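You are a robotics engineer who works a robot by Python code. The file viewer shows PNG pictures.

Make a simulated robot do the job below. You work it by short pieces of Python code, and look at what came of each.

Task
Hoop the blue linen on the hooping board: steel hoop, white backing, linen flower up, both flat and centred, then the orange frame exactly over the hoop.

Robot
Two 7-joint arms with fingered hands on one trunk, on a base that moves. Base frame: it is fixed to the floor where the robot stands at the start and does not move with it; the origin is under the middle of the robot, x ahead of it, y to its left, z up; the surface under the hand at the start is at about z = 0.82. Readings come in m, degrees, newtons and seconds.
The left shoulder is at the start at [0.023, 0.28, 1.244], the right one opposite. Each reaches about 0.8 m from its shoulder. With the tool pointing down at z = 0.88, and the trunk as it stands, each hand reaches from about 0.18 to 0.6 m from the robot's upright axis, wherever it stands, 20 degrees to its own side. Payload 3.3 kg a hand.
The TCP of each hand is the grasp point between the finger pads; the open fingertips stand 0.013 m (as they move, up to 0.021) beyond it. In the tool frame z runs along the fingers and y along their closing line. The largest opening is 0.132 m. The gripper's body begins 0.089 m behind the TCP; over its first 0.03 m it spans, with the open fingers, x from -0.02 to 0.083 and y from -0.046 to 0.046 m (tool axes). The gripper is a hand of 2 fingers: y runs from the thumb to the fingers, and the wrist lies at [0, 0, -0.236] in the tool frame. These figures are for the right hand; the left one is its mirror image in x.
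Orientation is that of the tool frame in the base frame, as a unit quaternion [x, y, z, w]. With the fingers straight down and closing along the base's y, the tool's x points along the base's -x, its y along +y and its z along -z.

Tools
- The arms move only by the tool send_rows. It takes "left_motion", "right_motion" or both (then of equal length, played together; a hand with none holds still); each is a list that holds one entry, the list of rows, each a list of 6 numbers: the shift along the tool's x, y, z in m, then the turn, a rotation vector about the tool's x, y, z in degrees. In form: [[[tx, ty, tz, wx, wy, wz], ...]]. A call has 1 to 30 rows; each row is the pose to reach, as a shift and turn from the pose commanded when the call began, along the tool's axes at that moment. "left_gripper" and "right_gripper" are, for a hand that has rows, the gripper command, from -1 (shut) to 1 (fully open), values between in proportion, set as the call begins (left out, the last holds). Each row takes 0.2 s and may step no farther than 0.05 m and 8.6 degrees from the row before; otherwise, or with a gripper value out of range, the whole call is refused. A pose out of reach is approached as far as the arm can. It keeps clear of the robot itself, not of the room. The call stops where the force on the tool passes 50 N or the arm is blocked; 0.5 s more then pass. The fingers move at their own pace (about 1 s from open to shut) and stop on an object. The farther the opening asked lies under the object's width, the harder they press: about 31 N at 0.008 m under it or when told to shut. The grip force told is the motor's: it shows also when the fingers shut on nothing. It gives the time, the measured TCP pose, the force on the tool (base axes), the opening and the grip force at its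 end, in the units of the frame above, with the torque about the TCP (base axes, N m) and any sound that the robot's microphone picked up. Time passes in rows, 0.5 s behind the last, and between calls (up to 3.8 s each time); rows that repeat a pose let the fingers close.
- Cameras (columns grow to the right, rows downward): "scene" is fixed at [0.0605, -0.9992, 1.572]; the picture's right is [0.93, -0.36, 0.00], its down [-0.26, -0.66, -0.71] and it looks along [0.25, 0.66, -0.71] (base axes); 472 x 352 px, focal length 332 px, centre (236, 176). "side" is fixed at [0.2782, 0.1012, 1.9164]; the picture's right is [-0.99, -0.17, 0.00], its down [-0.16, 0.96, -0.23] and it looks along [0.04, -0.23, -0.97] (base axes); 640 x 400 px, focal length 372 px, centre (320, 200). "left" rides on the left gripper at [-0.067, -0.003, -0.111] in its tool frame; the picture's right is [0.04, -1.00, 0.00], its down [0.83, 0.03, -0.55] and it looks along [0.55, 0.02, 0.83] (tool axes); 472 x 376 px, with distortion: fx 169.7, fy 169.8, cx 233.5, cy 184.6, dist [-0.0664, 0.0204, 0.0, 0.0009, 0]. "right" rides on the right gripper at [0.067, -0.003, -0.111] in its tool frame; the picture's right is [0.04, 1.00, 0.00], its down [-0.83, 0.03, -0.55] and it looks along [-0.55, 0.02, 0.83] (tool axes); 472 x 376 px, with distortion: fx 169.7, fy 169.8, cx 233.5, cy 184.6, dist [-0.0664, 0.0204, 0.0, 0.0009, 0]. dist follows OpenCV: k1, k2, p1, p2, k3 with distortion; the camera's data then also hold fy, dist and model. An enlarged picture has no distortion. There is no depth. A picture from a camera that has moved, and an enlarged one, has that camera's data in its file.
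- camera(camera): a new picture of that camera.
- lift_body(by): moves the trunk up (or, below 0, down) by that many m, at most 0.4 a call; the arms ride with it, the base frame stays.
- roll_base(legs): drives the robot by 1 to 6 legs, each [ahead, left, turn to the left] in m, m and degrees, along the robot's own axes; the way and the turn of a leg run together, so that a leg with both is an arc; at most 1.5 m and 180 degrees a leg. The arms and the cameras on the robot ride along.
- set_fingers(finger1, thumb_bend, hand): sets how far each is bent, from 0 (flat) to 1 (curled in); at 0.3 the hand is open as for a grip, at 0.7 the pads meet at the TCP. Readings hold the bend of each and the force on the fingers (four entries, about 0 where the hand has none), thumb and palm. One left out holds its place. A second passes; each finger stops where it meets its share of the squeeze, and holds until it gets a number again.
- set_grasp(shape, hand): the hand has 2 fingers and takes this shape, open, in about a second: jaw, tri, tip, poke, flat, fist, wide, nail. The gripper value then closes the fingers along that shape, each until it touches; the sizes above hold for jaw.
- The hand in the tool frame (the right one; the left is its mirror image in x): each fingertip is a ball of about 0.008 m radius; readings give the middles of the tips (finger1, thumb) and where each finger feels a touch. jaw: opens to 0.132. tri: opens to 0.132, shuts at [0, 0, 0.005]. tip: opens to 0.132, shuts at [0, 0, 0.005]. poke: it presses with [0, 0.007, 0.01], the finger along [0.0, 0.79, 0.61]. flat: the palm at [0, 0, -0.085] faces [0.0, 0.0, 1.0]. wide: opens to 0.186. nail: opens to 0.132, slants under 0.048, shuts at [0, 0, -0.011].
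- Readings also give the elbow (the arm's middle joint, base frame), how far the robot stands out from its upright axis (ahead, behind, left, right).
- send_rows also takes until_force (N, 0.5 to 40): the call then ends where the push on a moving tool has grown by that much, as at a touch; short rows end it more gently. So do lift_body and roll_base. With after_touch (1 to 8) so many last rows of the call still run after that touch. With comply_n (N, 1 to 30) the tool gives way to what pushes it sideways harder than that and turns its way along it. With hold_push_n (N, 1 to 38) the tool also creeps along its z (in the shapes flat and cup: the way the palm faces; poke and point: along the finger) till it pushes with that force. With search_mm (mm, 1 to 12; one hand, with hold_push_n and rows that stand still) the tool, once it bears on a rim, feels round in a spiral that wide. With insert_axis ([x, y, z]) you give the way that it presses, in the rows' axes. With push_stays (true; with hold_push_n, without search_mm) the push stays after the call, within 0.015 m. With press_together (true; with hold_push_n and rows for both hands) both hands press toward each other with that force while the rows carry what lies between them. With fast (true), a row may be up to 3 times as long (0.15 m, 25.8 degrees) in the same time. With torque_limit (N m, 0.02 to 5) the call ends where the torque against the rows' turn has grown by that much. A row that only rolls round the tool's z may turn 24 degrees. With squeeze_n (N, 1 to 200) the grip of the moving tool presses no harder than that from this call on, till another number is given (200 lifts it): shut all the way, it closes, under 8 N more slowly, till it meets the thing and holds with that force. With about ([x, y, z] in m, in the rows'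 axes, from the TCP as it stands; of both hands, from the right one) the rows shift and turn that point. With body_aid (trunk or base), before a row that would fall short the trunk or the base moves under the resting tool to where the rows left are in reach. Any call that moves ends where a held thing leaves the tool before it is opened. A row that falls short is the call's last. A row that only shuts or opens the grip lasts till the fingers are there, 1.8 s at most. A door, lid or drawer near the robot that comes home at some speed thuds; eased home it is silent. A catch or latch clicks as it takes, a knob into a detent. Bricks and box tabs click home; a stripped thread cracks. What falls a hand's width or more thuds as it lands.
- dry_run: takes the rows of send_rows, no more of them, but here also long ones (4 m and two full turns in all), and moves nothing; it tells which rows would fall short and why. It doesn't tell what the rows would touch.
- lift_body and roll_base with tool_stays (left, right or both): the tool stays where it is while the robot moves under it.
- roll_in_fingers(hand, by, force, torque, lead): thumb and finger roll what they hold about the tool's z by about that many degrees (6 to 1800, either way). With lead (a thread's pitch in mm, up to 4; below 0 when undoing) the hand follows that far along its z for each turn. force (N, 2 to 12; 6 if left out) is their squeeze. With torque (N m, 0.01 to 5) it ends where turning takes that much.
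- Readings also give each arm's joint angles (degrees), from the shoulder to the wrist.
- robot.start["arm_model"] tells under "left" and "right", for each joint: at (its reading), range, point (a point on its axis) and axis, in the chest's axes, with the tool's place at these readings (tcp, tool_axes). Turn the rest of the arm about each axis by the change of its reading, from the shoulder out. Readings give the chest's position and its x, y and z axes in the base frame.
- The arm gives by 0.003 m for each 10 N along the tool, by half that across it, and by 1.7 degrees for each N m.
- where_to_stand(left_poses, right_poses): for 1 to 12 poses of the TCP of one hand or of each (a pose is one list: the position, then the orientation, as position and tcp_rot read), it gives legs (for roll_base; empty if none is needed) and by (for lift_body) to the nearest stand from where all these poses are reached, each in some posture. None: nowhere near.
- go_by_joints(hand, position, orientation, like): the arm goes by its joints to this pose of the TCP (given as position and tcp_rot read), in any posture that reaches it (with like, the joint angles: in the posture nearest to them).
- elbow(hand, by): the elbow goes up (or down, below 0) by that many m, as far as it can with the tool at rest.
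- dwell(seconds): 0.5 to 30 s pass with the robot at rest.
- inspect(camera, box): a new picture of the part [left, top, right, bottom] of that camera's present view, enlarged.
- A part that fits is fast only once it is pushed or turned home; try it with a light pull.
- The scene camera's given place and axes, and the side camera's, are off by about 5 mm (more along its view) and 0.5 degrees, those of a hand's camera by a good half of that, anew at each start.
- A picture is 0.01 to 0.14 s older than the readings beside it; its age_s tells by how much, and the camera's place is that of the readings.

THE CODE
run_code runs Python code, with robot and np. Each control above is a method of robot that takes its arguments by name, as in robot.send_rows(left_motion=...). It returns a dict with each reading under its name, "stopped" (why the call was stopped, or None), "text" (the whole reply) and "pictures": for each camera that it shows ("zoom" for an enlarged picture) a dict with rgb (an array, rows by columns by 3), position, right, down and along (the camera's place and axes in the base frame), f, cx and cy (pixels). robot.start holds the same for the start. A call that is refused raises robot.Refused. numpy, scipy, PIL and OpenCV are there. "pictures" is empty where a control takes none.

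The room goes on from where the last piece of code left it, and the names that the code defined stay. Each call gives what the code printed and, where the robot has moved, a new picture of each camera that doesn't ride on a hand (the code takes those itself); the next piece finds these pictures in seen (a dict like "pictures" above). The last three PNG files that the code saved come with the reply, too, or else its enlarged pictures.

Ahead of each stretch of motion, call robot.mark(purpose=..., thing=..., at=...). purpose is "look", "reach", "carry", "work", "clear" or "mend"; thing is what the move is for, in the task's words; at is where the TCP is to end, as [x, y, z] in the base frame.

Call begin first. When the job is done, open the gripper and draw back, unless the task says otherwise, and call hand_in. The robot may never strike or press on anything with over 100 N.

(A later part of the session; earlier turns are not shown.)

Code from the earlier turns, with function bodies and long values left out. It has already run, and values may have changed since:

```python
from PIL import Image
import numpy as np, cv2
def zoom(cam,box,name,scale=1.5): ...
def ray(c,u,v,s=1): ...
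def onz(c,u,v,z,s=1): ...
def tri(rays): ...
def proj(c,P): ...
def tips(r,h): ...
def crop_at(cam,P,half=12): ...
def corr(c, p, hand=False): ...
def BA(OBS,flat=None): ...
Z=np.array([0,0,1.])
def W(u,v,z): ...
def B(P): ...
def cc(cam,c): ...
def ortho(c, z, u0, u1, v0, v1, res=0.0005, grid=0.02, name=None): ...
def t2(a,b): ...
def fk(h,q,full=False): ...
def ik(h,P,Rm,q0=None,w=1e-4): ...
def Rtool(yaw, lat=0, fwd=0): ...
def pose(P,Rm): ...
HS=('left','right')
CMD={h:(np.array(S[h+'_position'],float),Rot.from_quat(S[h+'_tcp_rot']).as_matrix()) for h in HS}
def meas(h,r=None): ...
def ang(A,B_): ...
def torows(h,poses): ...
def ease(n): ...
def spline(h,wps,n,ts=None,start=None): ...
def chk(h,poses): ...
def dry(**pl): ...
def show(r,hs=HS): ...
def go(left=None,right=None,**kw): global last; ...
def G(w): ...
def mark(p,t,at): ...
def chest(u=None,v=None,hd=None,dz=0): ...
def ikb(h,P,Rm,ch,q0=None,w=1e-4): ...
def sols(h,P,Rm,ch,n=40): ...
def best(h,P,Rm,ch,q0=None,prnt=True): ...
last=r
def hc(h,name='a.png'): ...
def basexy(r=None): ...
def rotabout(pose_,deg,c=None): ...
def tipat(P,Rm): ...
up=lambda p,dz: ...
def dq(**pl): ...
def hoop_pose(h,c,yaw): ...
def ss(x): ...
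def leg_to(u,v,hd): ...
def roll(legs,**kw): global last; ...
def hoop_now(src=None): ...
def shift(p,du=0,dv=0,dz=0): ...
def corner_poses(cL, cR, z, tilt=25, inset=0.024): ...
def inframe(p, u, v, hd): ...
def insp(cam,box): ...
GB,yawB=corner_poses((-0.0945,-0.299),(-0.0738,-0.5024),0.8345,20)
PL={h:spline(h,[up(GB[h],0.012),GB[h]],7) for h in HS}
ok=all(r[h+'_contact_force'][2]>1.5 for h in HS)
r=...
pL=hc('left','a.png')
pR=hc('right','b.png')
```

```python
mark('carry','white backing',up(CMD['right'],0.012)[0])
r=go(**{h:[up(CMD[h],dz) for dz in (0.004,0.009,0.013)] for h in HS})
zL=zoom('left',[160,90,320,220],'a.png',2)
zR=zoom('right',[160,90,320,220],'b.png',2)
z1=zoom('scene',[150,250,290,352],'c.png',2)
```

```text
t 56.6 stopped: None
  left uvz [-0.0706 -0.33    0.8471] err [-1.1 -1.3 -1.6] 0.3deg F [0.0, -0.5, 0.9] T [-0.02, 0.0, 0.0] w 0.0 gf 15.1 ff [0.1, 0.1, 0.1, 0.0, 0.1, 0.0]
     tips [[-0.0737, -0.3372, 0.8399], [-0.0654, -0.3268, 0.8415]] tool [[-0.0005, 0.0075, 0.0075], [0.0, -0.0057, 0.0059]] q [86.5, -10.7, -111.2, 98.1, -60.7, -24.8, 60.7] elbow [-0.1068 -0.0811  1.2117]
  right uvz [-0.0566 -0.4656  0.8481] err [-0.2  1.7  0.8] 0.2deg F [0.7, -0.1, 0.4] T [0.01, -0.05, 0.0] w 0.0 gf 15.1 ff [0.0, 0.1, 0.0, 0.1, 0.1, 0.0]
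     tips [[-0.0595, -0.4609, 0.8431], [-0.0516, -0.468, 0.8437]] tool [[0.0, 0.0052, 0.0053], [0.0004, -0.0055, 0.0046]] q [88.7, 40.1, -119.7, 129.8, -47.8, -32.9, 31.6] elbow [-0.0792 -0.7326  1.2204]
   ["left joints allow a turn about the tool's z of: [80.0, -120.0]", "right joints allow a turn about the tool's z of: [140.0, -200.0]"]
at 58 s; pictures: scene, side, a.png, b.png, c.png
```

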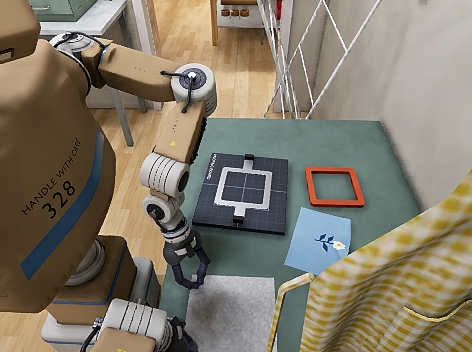

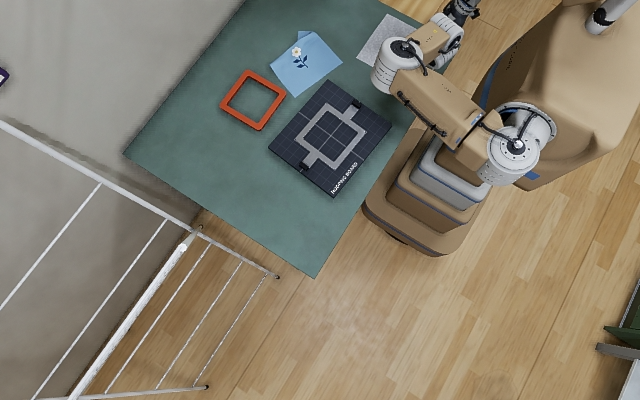

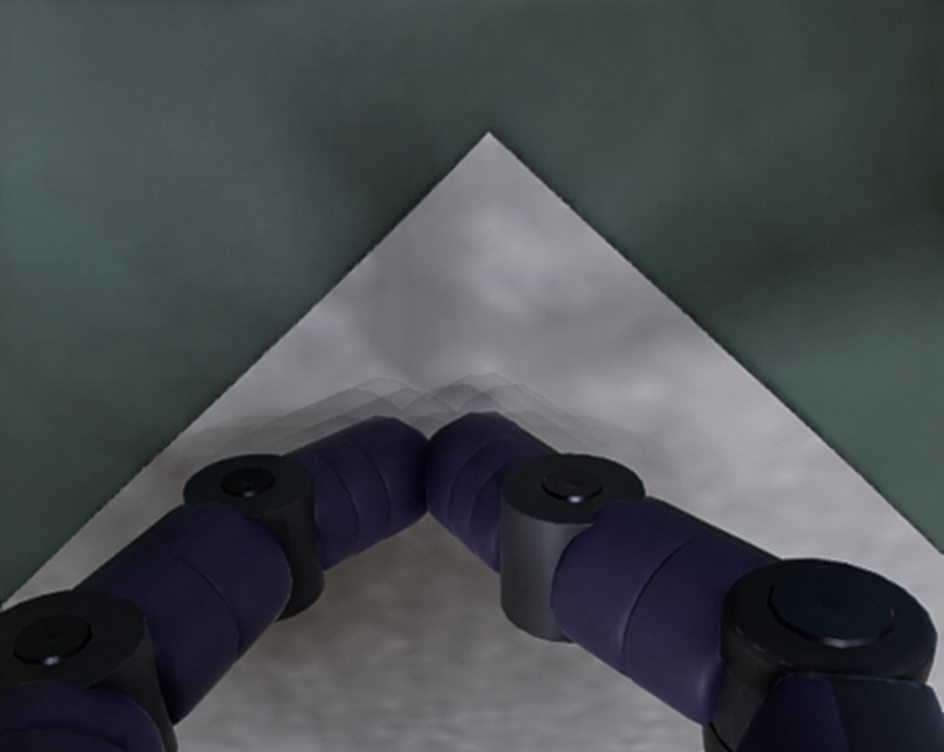

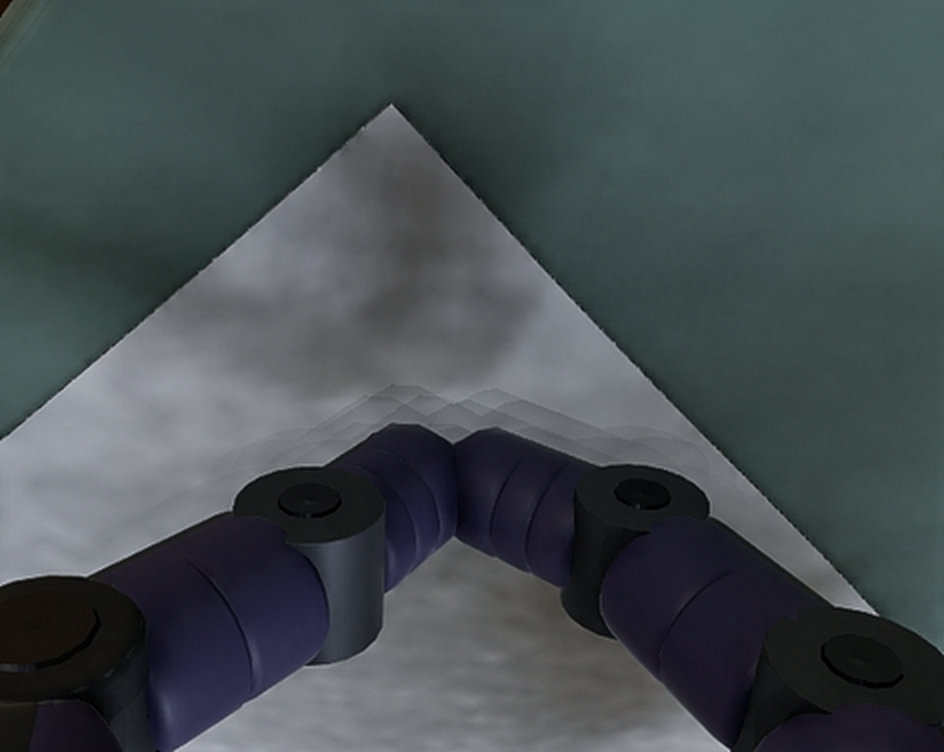

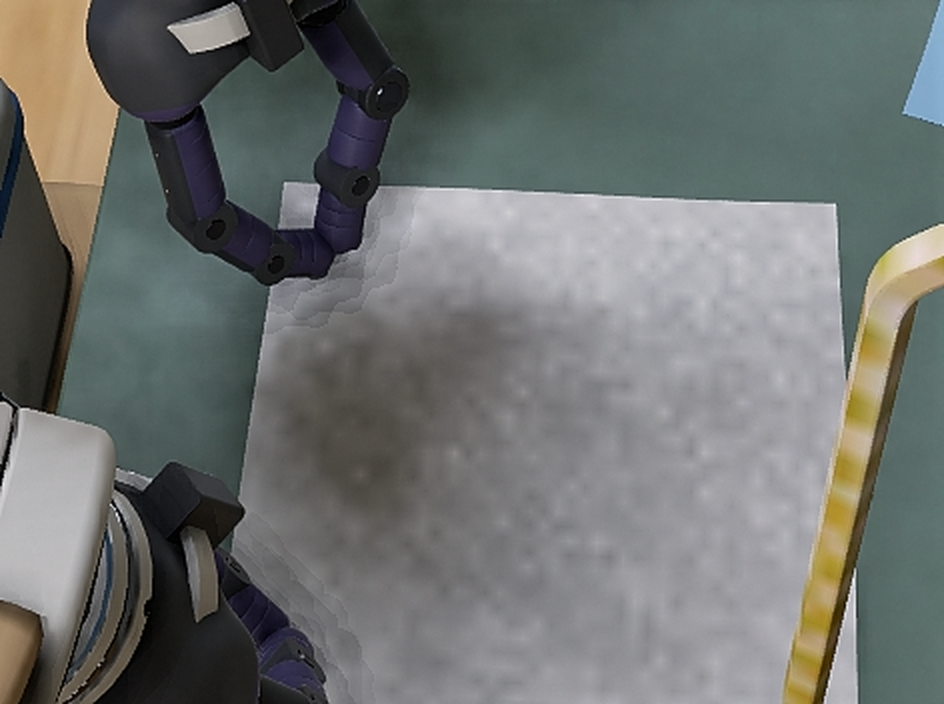

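```python
z=insp('scene',[180,270,215,296]);im=Image.fromarray((255*(z['rgb']/255.)**0.55).astype(np.uint8)).resize((944,704),Image.LANCZOS);im.save('a.png')
z=insp('left',[85,195,175,275]);im=Image.fromarray((255*(z['rgb']/255.)**0.5).astype(np.uint8)).resize((944,752),Image.LANCZOS);im.save('b.png')
z=insp('right',[205,145,270,200]);im=Image.fromarray((255*(z['rgb']/255.)**0.5).astype(np.uint8)).resize((944,752),Image.LANCZOS);im.save('c.png')
```

```text
at 61 s; pictures: a.png, b.png, c.png
```

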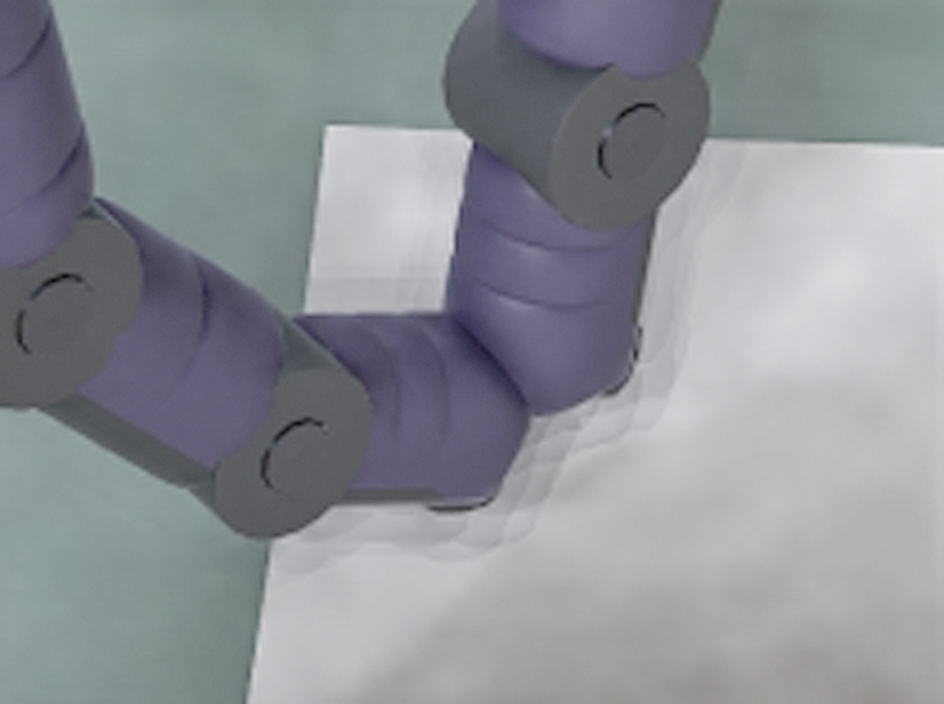

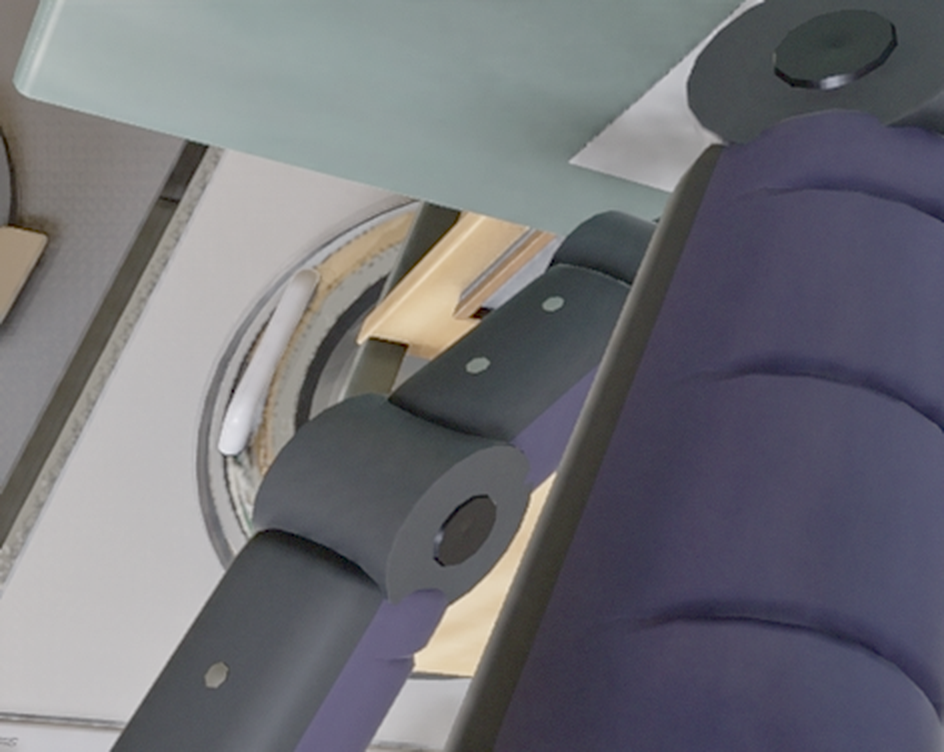

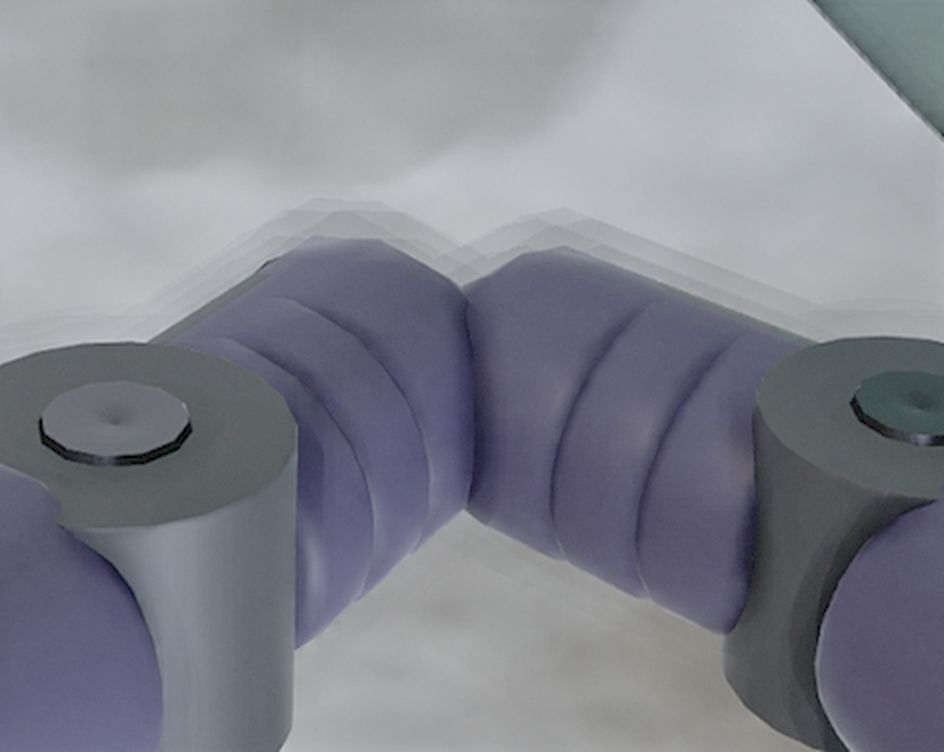

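```python
ZT=0.8225
GB,yawB=corner_poses((-0.0935,-0.2992),(-0.0733,-0.5022),0.8385,0,0.031)
off={h:CMD[h][0]-meas(h)[0] for h in HS}
PL={h:spline(h,[GB[h]],6) for h in HS}
PD={h:PL[h]+[up(GB[h],-0.008)] for h in HS}
d=dry(**PD)
if 'every row' in d['text']:
    mark('mend','white backing',GB['right'][0])
    r=go(**PL,left_gripper=G(0.050),right_gripper=G(0.050))
    r=go(**{h:[up(GB[h],dz) for dz in (-0.003,-0.005,-0.005,-0.005,-0.005,-0.005)] for h in HS},hold_push_n=5)
pL=hc('left','a.png');pR=hc('right','b.png')
```

```text
{'left': array([0.008, 4.424]), 'right': array([0.008, 4.538])}
left hand would fall short: row 5, 6, 7 (row 5: the arm would meet the robot's body; short by 0.004 m and 6.0 degrees; the last pose is in reach with the trunk moved by -0.3 m; with body_aid the robot looks for a place from which the rows are in reach)
left fingertips at the last pose, as now bent (base frame): [[0.108, -0.619, 0.828], [0.118, -0.615, 0.829]]
right fingertips at the last pose, as now bent (base frame): [[0.056, -0.741, 0.83], [0.06, -0.751, 0.831]]
at 64 s; pictures: scene, side, a.png, b.png
```

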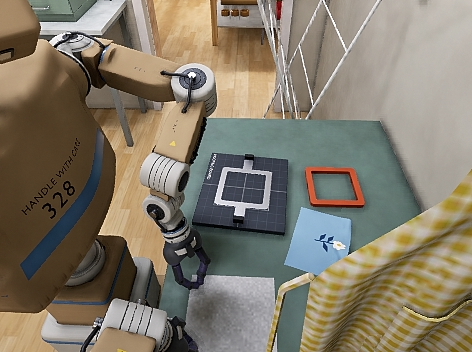

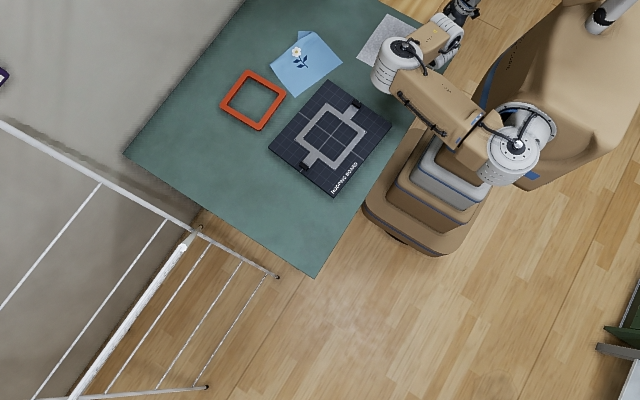

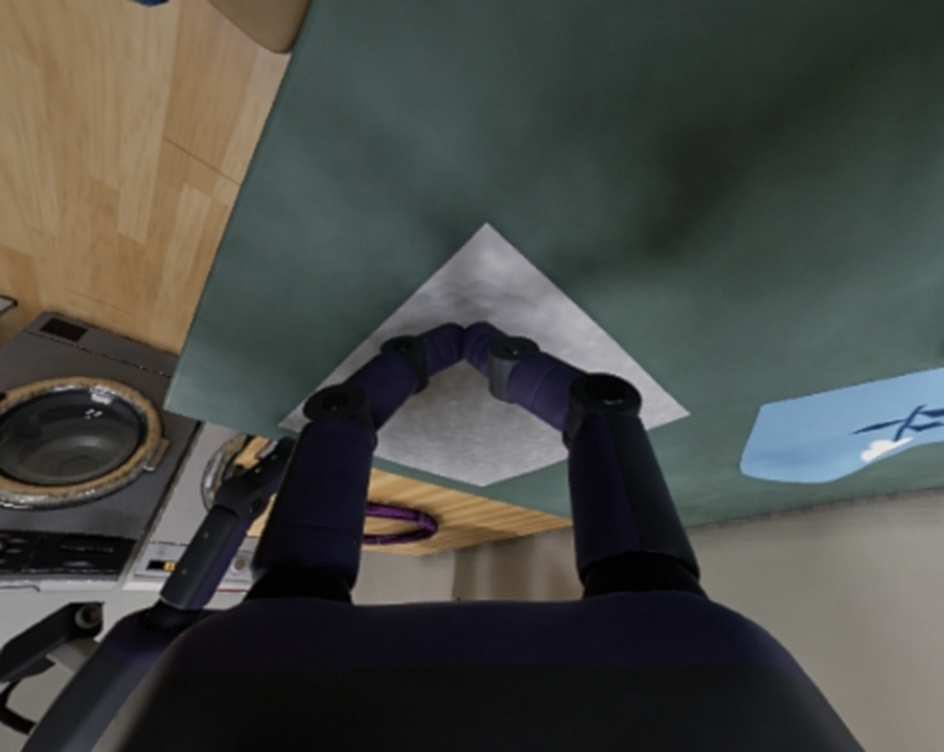

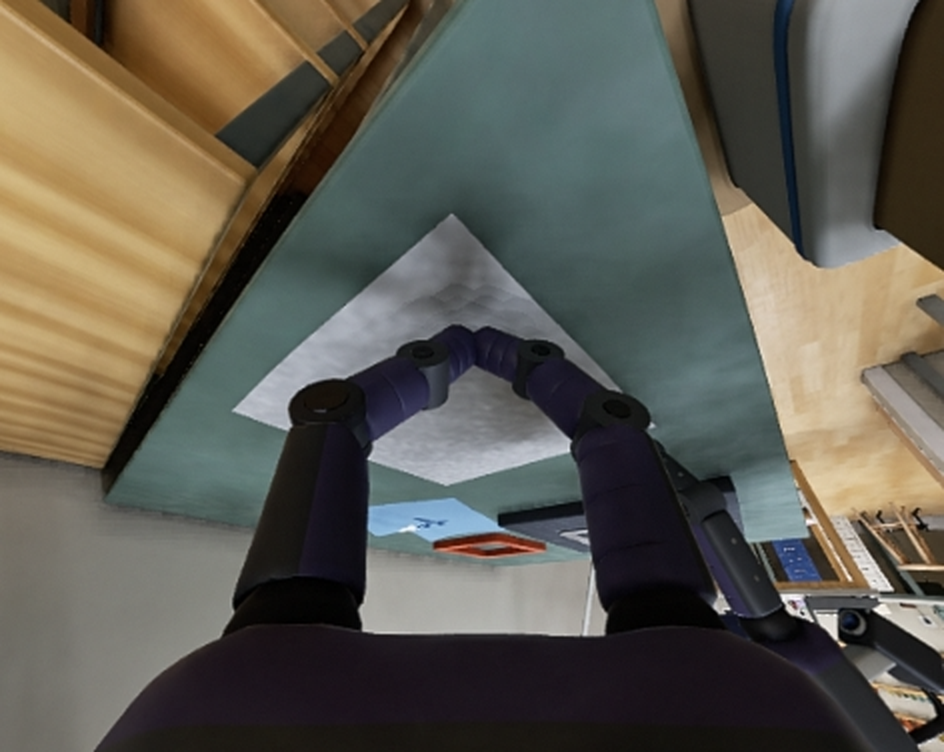

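```python
GB0,_=corner_poses((-0.0935,-0.2992),(-0.0733,-0.5022),0.8385,0,0.031)
GB20,_=corner_poses((-0.0935,-0.2992),(-0.0733,-0.5022),0.8385,20,0.031)
GB={'left':GB20['left'],'right':GB0['right']}
e=GB['left'][0]-GB['right'][0];e[2]=0;e/=np.linalg.norm(e);sg={'left':-1,'right':1}
PL={h:spline(h,[GB[h]],6) for h in HS}
PD={h:PL[h]+[up(GB[h],-0.008),(GB[h][0]-0.008*Z+sg[h]*0.017*e,GB[h][1])] for h in HS}
d=dry(**PD)
if 'every row' in d['text']:
    mark('mend','white backing',GB['right'][0])
    r=go(**PL,left_gripper=G(0.050),right_gripper=G(0.050))
    r=go(**{h:[up(GB[h],dz) for dz in (-0.003,-0.005,-0.005,-0.005,-0.005,-0.005,-0.005)] for h in HS},hold_push_n=5)
    pL=hc('left','a.png');pR=hc('right','b.png')
```

```text
{'left': array([0.017, 0.041]), 'right': array([0.017, 4.538])}
every row is in reach
left fingertips at the last pose, as now bent (base frame): [[0.101, -0.635, 0.828], [0.111, -0.631, 0.829]]
right fingertips at the last pose, as now bent (base frame): [[0.063, -0.725, 0.83], [0.067, -0.736, 0.831]]
t 67.9 stopped: None
  left uvz [-0.0602 -0.3273  0.8414] err [-0.1 -1.5 -1.8] 0.5deg F [0.3, -0.7, 0.1] T [-0.02, 0.01, 0.01] w 0.0491 gf 0.1 ff [0.0, 0.1, 0.0, 0.0, 0.0, 0.1]
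     tips [[-0.079, -0.3542, 0.8361], [-0.0387, -0.3024, 0.8357]] tool [[0.0004, 0.0327, 0.0058], [-0.0009, -0.0329, 0.0057]] q [85.9, -10.1, -111.8, 96.0, -59.2, -24.3, 58.0] elbow [-0.1053 -0.08    1.2082]
  right uvz [-0.0463 -0.4671  0.8432] err [-0.1  1.5 -0.3] 0.3deg F [-0.6, 0.3, -0.5] T [-0.03, -0.01, -0.03] w 0.0496 gf 0.0 ff [0.0, 0.0, 0.0, 0.0, 0.1, 0.1]
     tips [[-0.0716, -0.4467, 0.837], [-0.0204, -0.488, 0.8385]] tool [[0.0003, 0.0324, 0.0064], [-0.0003, -0.0333, 0.0045]] q [93.7, 22.1, -117.9, 111.9, -63.9, -7.1, 42.7] elbow [-0.0461 -0.6459  1.2419]
   ["left joints allow a turn about the tool's z of: [80.0, -130.0]", "right joints allow a turn about the tool's z of: [130.0, -220.0]"]
t 69.5 stopped: None
  left uvz [-0.0595 -0.3275  0.8351] err [0. 0. 0.] 0.0deg F [-0.6, 0.2, 4.9] T [0.01, 0.01, 0.02] w 0.0501 gf 0.0 ff [2.6, 0.0, 0.0, 0.0, 2.0, 0.1]
     tips [[-0.0788, -0.3537, 0.8313], [-0.038, -0.3026, 0.8294]] tool [[0.0001, 0.0325, 0.0041], [-0.0009, -0.0329, 0.0057]] q [84.9, -10.2, -112.5, 94.7, -58.1, -24.7, 56.7] elbow [-0.106  -0.0791  1.2005]
  right uvz [-0.0468 -0.4661  0.834 ] err [0. 0. 0.] 0.0deg F [-1.6, -0.6, 5.0] T [0.07, 0.04, 0.02] w 0.0504 gf 0.1 ff [0.1, 0.1, 0.0, 0.1, 0.0, 0.0]
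     tips [[-0.0719, -0.445, 0.8295], [-0.0208, -0.4869, 0.8293]] tool [[-0.0004, 0.0328, 0.0047], [-0.0003, -0.0333, 0.0045]] q [92.3, 21.8, -118.4, 110.6, -63.2, -8.0, 41.7] elbow [-0.0467 -0.6449  1.2352]
   ["left joints allow a turn about the tool's z of: [70.0, -130.0]", "right joints allow a turn about the tool's z of: [130.0, -220.0]"]
at 70 s; pictures: scene, side, a.png, b.png
```

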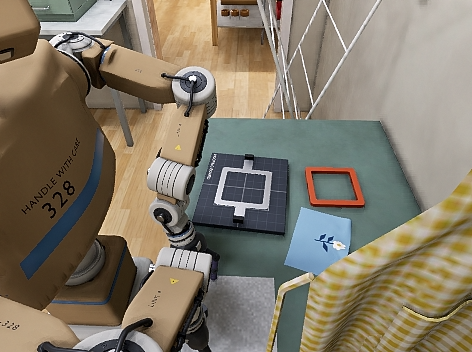

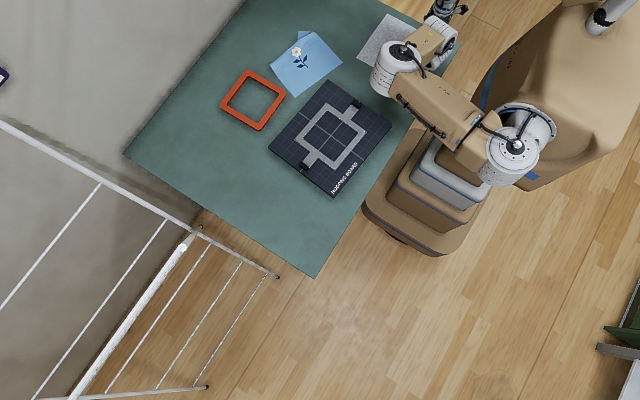

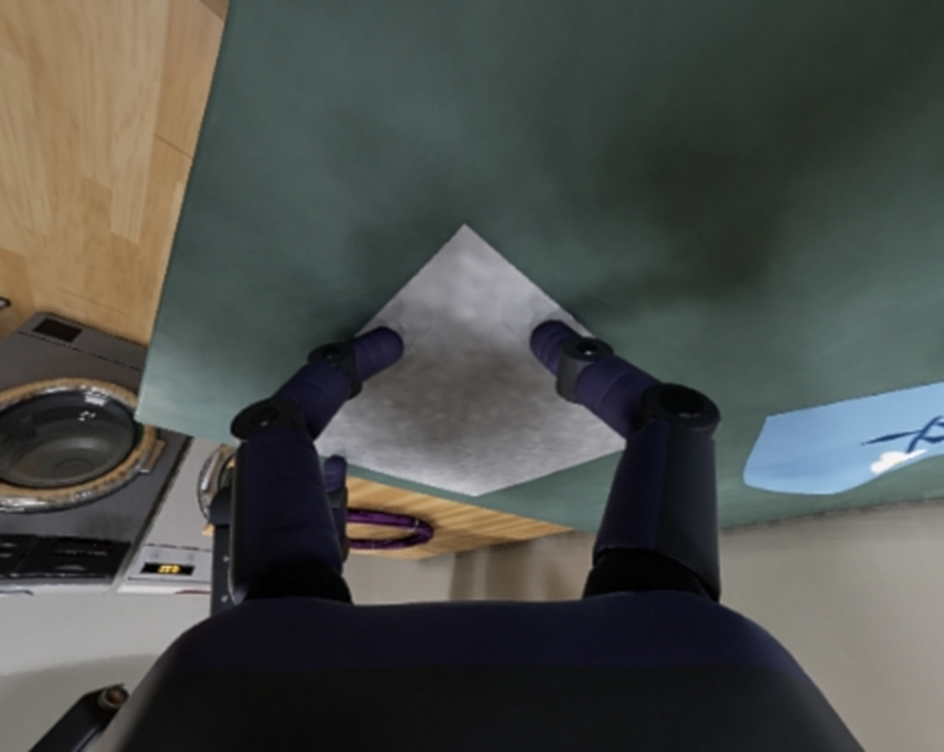

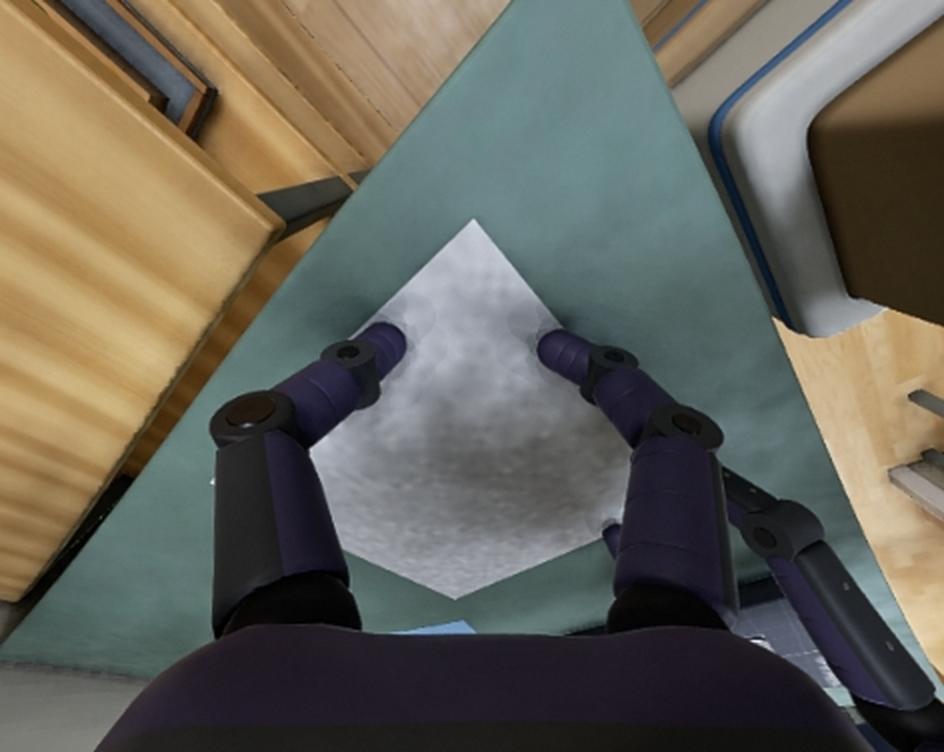

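```python
fr=[0.1,0.35,0.6,0.85,1,1,1,1]
mark('work','white backing',CMD['right'][0]+0.015*e)
r=go(**{h:[(CMD[h][0]+sg[h]*0.015*f*e,CMD[h][1]) for f in fr] for h in HS},left_gripper=-1,right_gripper=-1,hold_push_n=5,squeeze_n=15)
print([l for l in r['text'].split('\n') if 'touch' in l or 'mean' in l])
pL=hc('left','a.png');pR=hc('right','b.png')
z1=zoom('scene',[150,250,290,352],'c.png',2)
```

```text
t 71.6 stopped: None
  left uvz [-0.0586 -0.3408  0.8364] err [0. 0. 0.] 0.0deg F [2.0, 0.7, 5.5] T [0.04, -0.12, -0.01] w 0.0023 gf 0.0 ff [0.0, 0.0, 0.1, 0.0, 5.6, 0.0]
     tips [[-0.0634, -0.3494, 0.8322], [-0.0508, -0.3336, 0.8322]] tool [[0.0002, 0.0098, 0.0045], [0.0, -0.0104, 0.0045]] q [84.5, -13.0, -112.0, 91.3, -58.8, -23.9, 56.5] elbow [-0.107  -0.0938  1.2006]
  right uvz [-0.0475 -0.4505  0.8347] err [0. 0. 0.] 0.0deg F [-0.5, 0.4, 7.1] T [-0.03, -0.04, 0.0] w 0.0055 gf 0.0 ff [0.0, 0.0, 0.1, 0.0, 0.0, 0.0]
     tips [[-0.0569, -0.4427, 0.8291], [-0.0395, -0.4571, 0.8297]] tool [[0.0, 0.0122, 0.0056], [0.0001, -0.0104, 0.005]] q [91.9, 18.9, -117.5, 109.3, -63.9, -7.8, 43.5] elbow [-0.0446 -0.6289  1.2321]
   ["left joints allow a turn about the tool's z of: [50.0, -130.0]", "right joints allow a turn about the tool's z of: [130.0, -220.0]"]
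['left_mean force: [1.33, 0.66, 4.85]', 'left_touch: [-, [-0.0043, -0.0119, 0.0151]]', 'right_mean force: [0.13, -0.67, 6.19]']
at 72 s; pictures: scene, side, a.png, b.png, c.png
```

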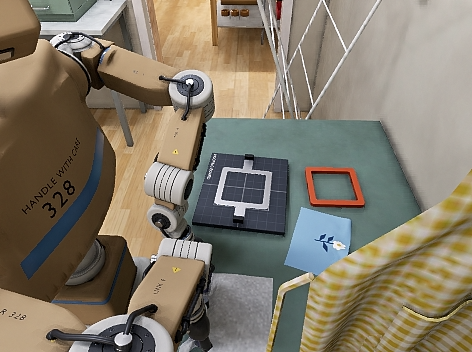

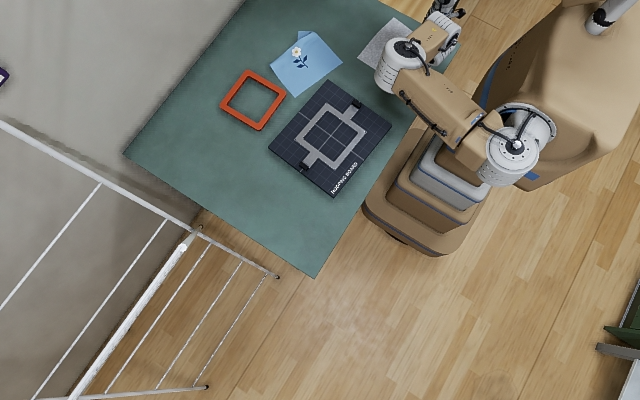

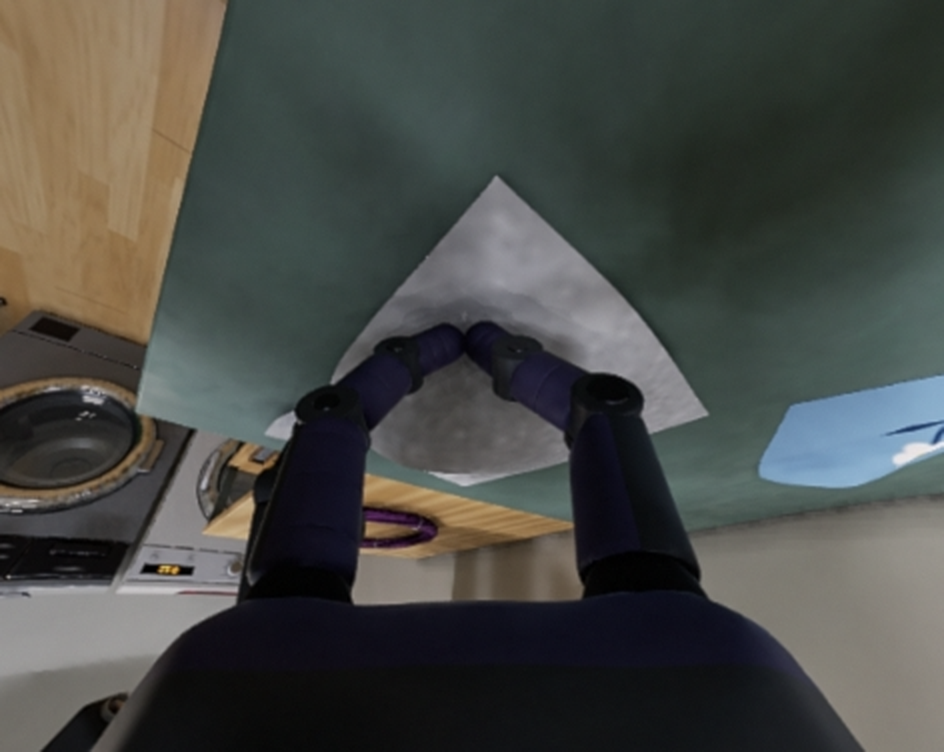

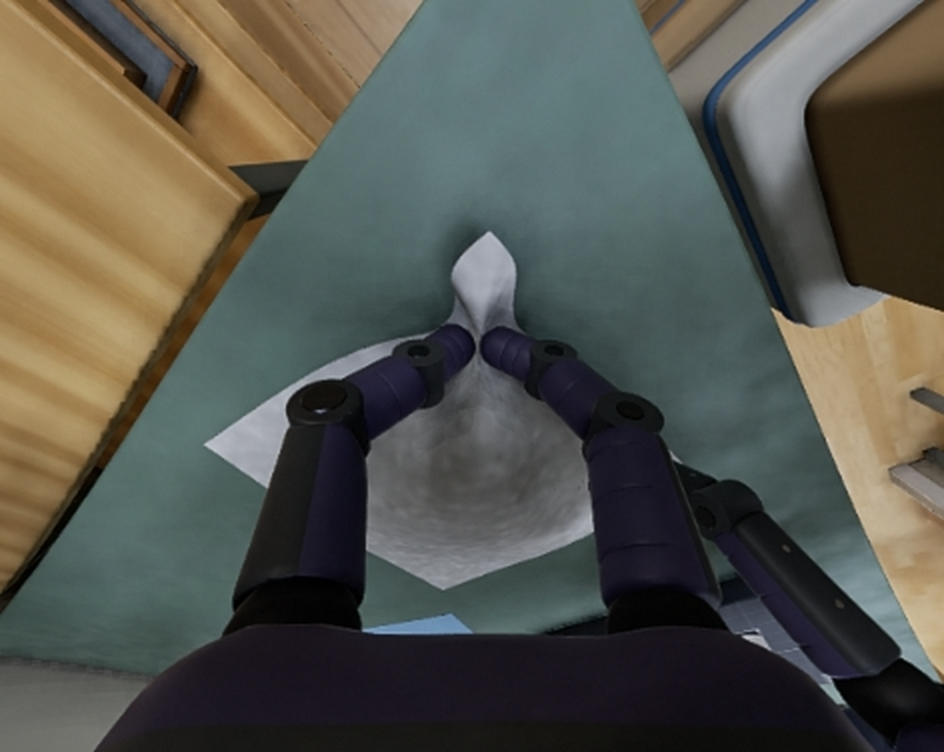

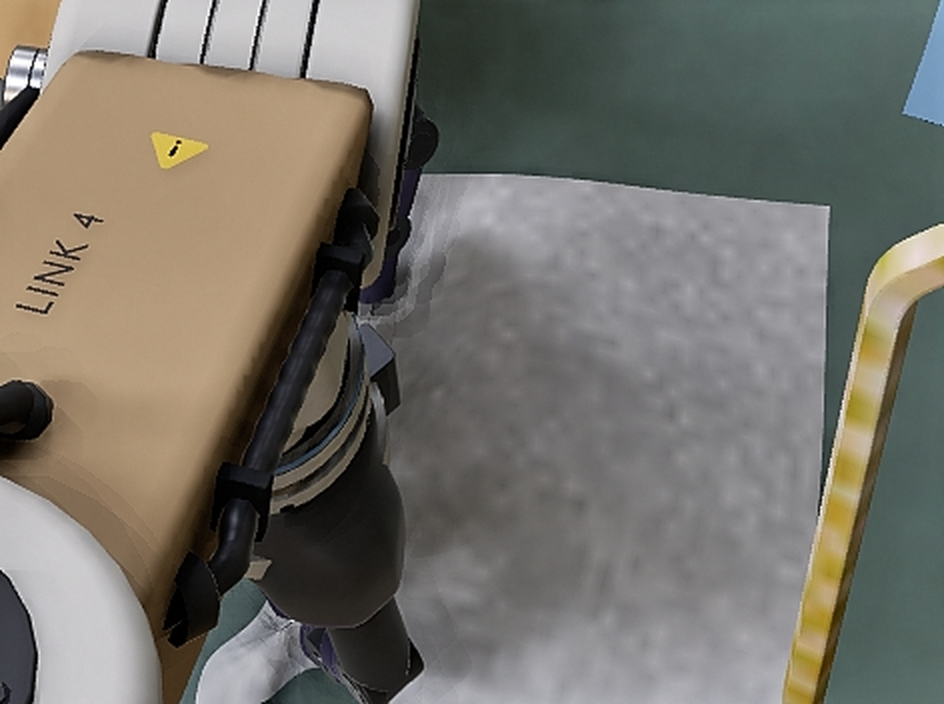

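```python
pL=hc('left','a.png')
zR=zoom('right',[160,90,320,240],'b.png',2)
z1=zoom('scene',[150,250,290,352],'c.png',2)
print(robot.dry_run(left_motion=[[[0,0,0,0,0,0]]],right_motion=[[[0,0,0,0,0,0]]])['text'])
```

```text
every row is in reach
left fingertips at the last pose, as now bent (base frame): [[0.1, -0.635, 0.829], [0.114, -0.629, 0.829]]
right fingertips at the last pose, as now bent (base frame): [[0.06, -0.722, 0.827], [0.066, -0.738, 0.828]]
at 72 s; pictures: scene, side, a.png, b.png, c.png
```

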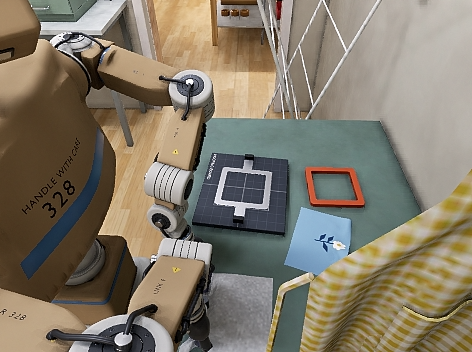

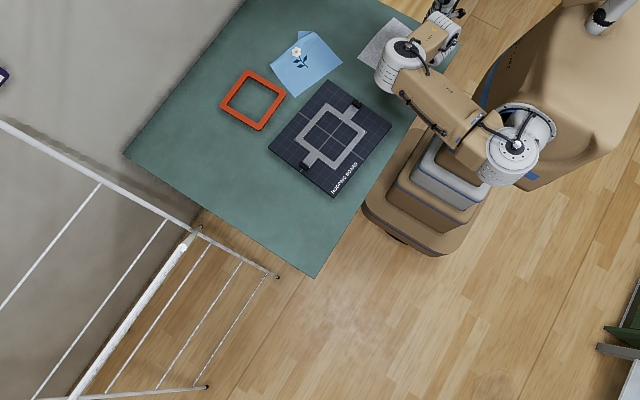

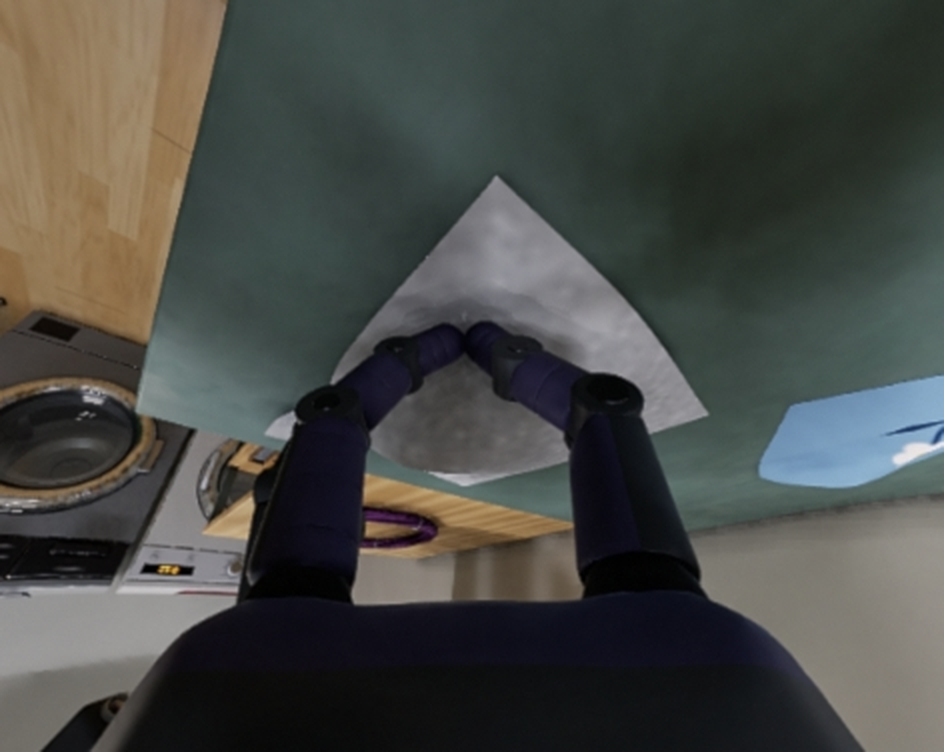

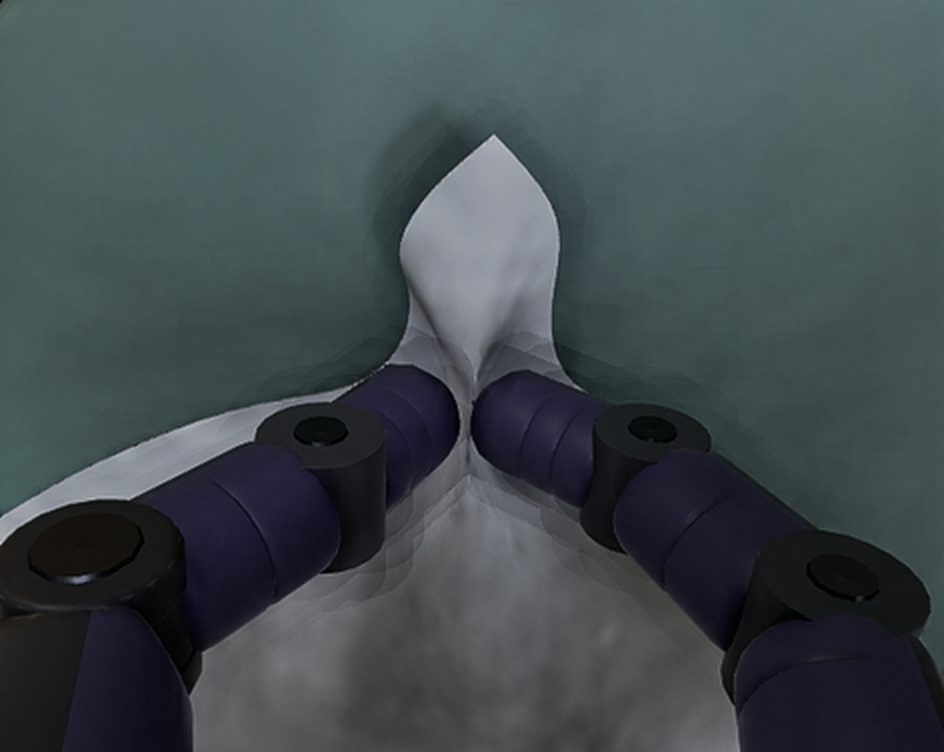

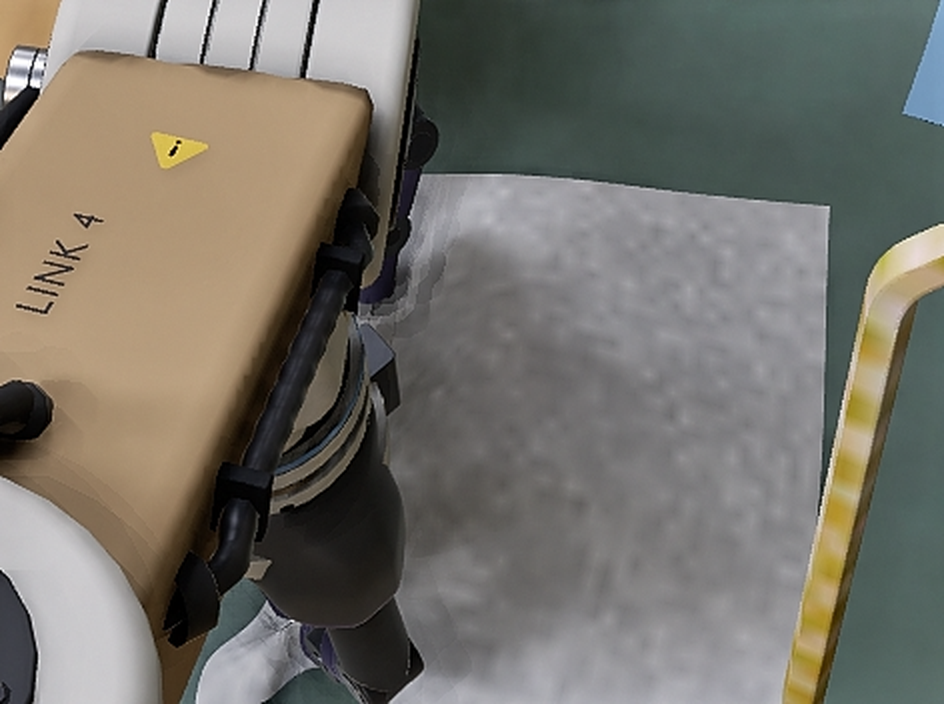

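```python
mark('carry','white backing',up(CMD['right'],0.02)[0])
r=go(**{h:[up(CMD[h],dz) for dz in (0,0,0.004,0.011,0.018,0.022)] for h in HS})
pL=hc('left','a.png');pR=hc('right','b.png')
z1=zoom('scene',[150,250,290,352],'c.png',2)
```

```text
t 73.4 stopped: None
  left uvz [-0.0588 -0.3416  0.856 ] err [-0.6 -0.6 -2.4] 0.3deg F [0.4, -0.6, -0.2] T [0.05, 0.03, 0.0] w 0.0 gf 15.0 ff [0.1, 0.1, 0.0, 0.1, 0.0, 0.0]
     tips [[-0.0624, -0.3473, 0.8521], [-0.0548, -0.3395, 0.8527]] tool [[-0.0005, 0.0067, 0.004], [0.0006, -0.0041, 0.0037]] q [87.0, -12.4, -109.3, 94.0, -61.5, -22.4, 58.8] elbow [-0.1065 -0.0909  1.2157]
  right uvz [-0.048  -0.4527  0.8551] err [-1.5 -1.7 -1.6] 0.1deg F [-0.4, -0.5, -0.2] T [-0.01, 0.0, 0.02] w 0.0 gf 14.9 ff [0.0, 0.1, 0.1, 0.0, 0.1, 0.0]
     tips [[-0.055, -0.4469, 0.8494], [-0.0433, -0.4568, 0.8506]] tool [[0.0, 0.0091, 0.0057], [0.0002, -0.0062, 0.0045]] q [94.6, 19.8, -115.7, 112.1, -65.9, -5.7, 45.4] elbow [-0.0446 -0.6338  1.2485]
   ["left joints allow a turn about the tool's z of: [60.0, -130.0]", "right joints allow a turn about the tool's z of: [130.0, -220.0]"]
at 73 s; pictures: scene, side, a.png, b.png, c.png
```

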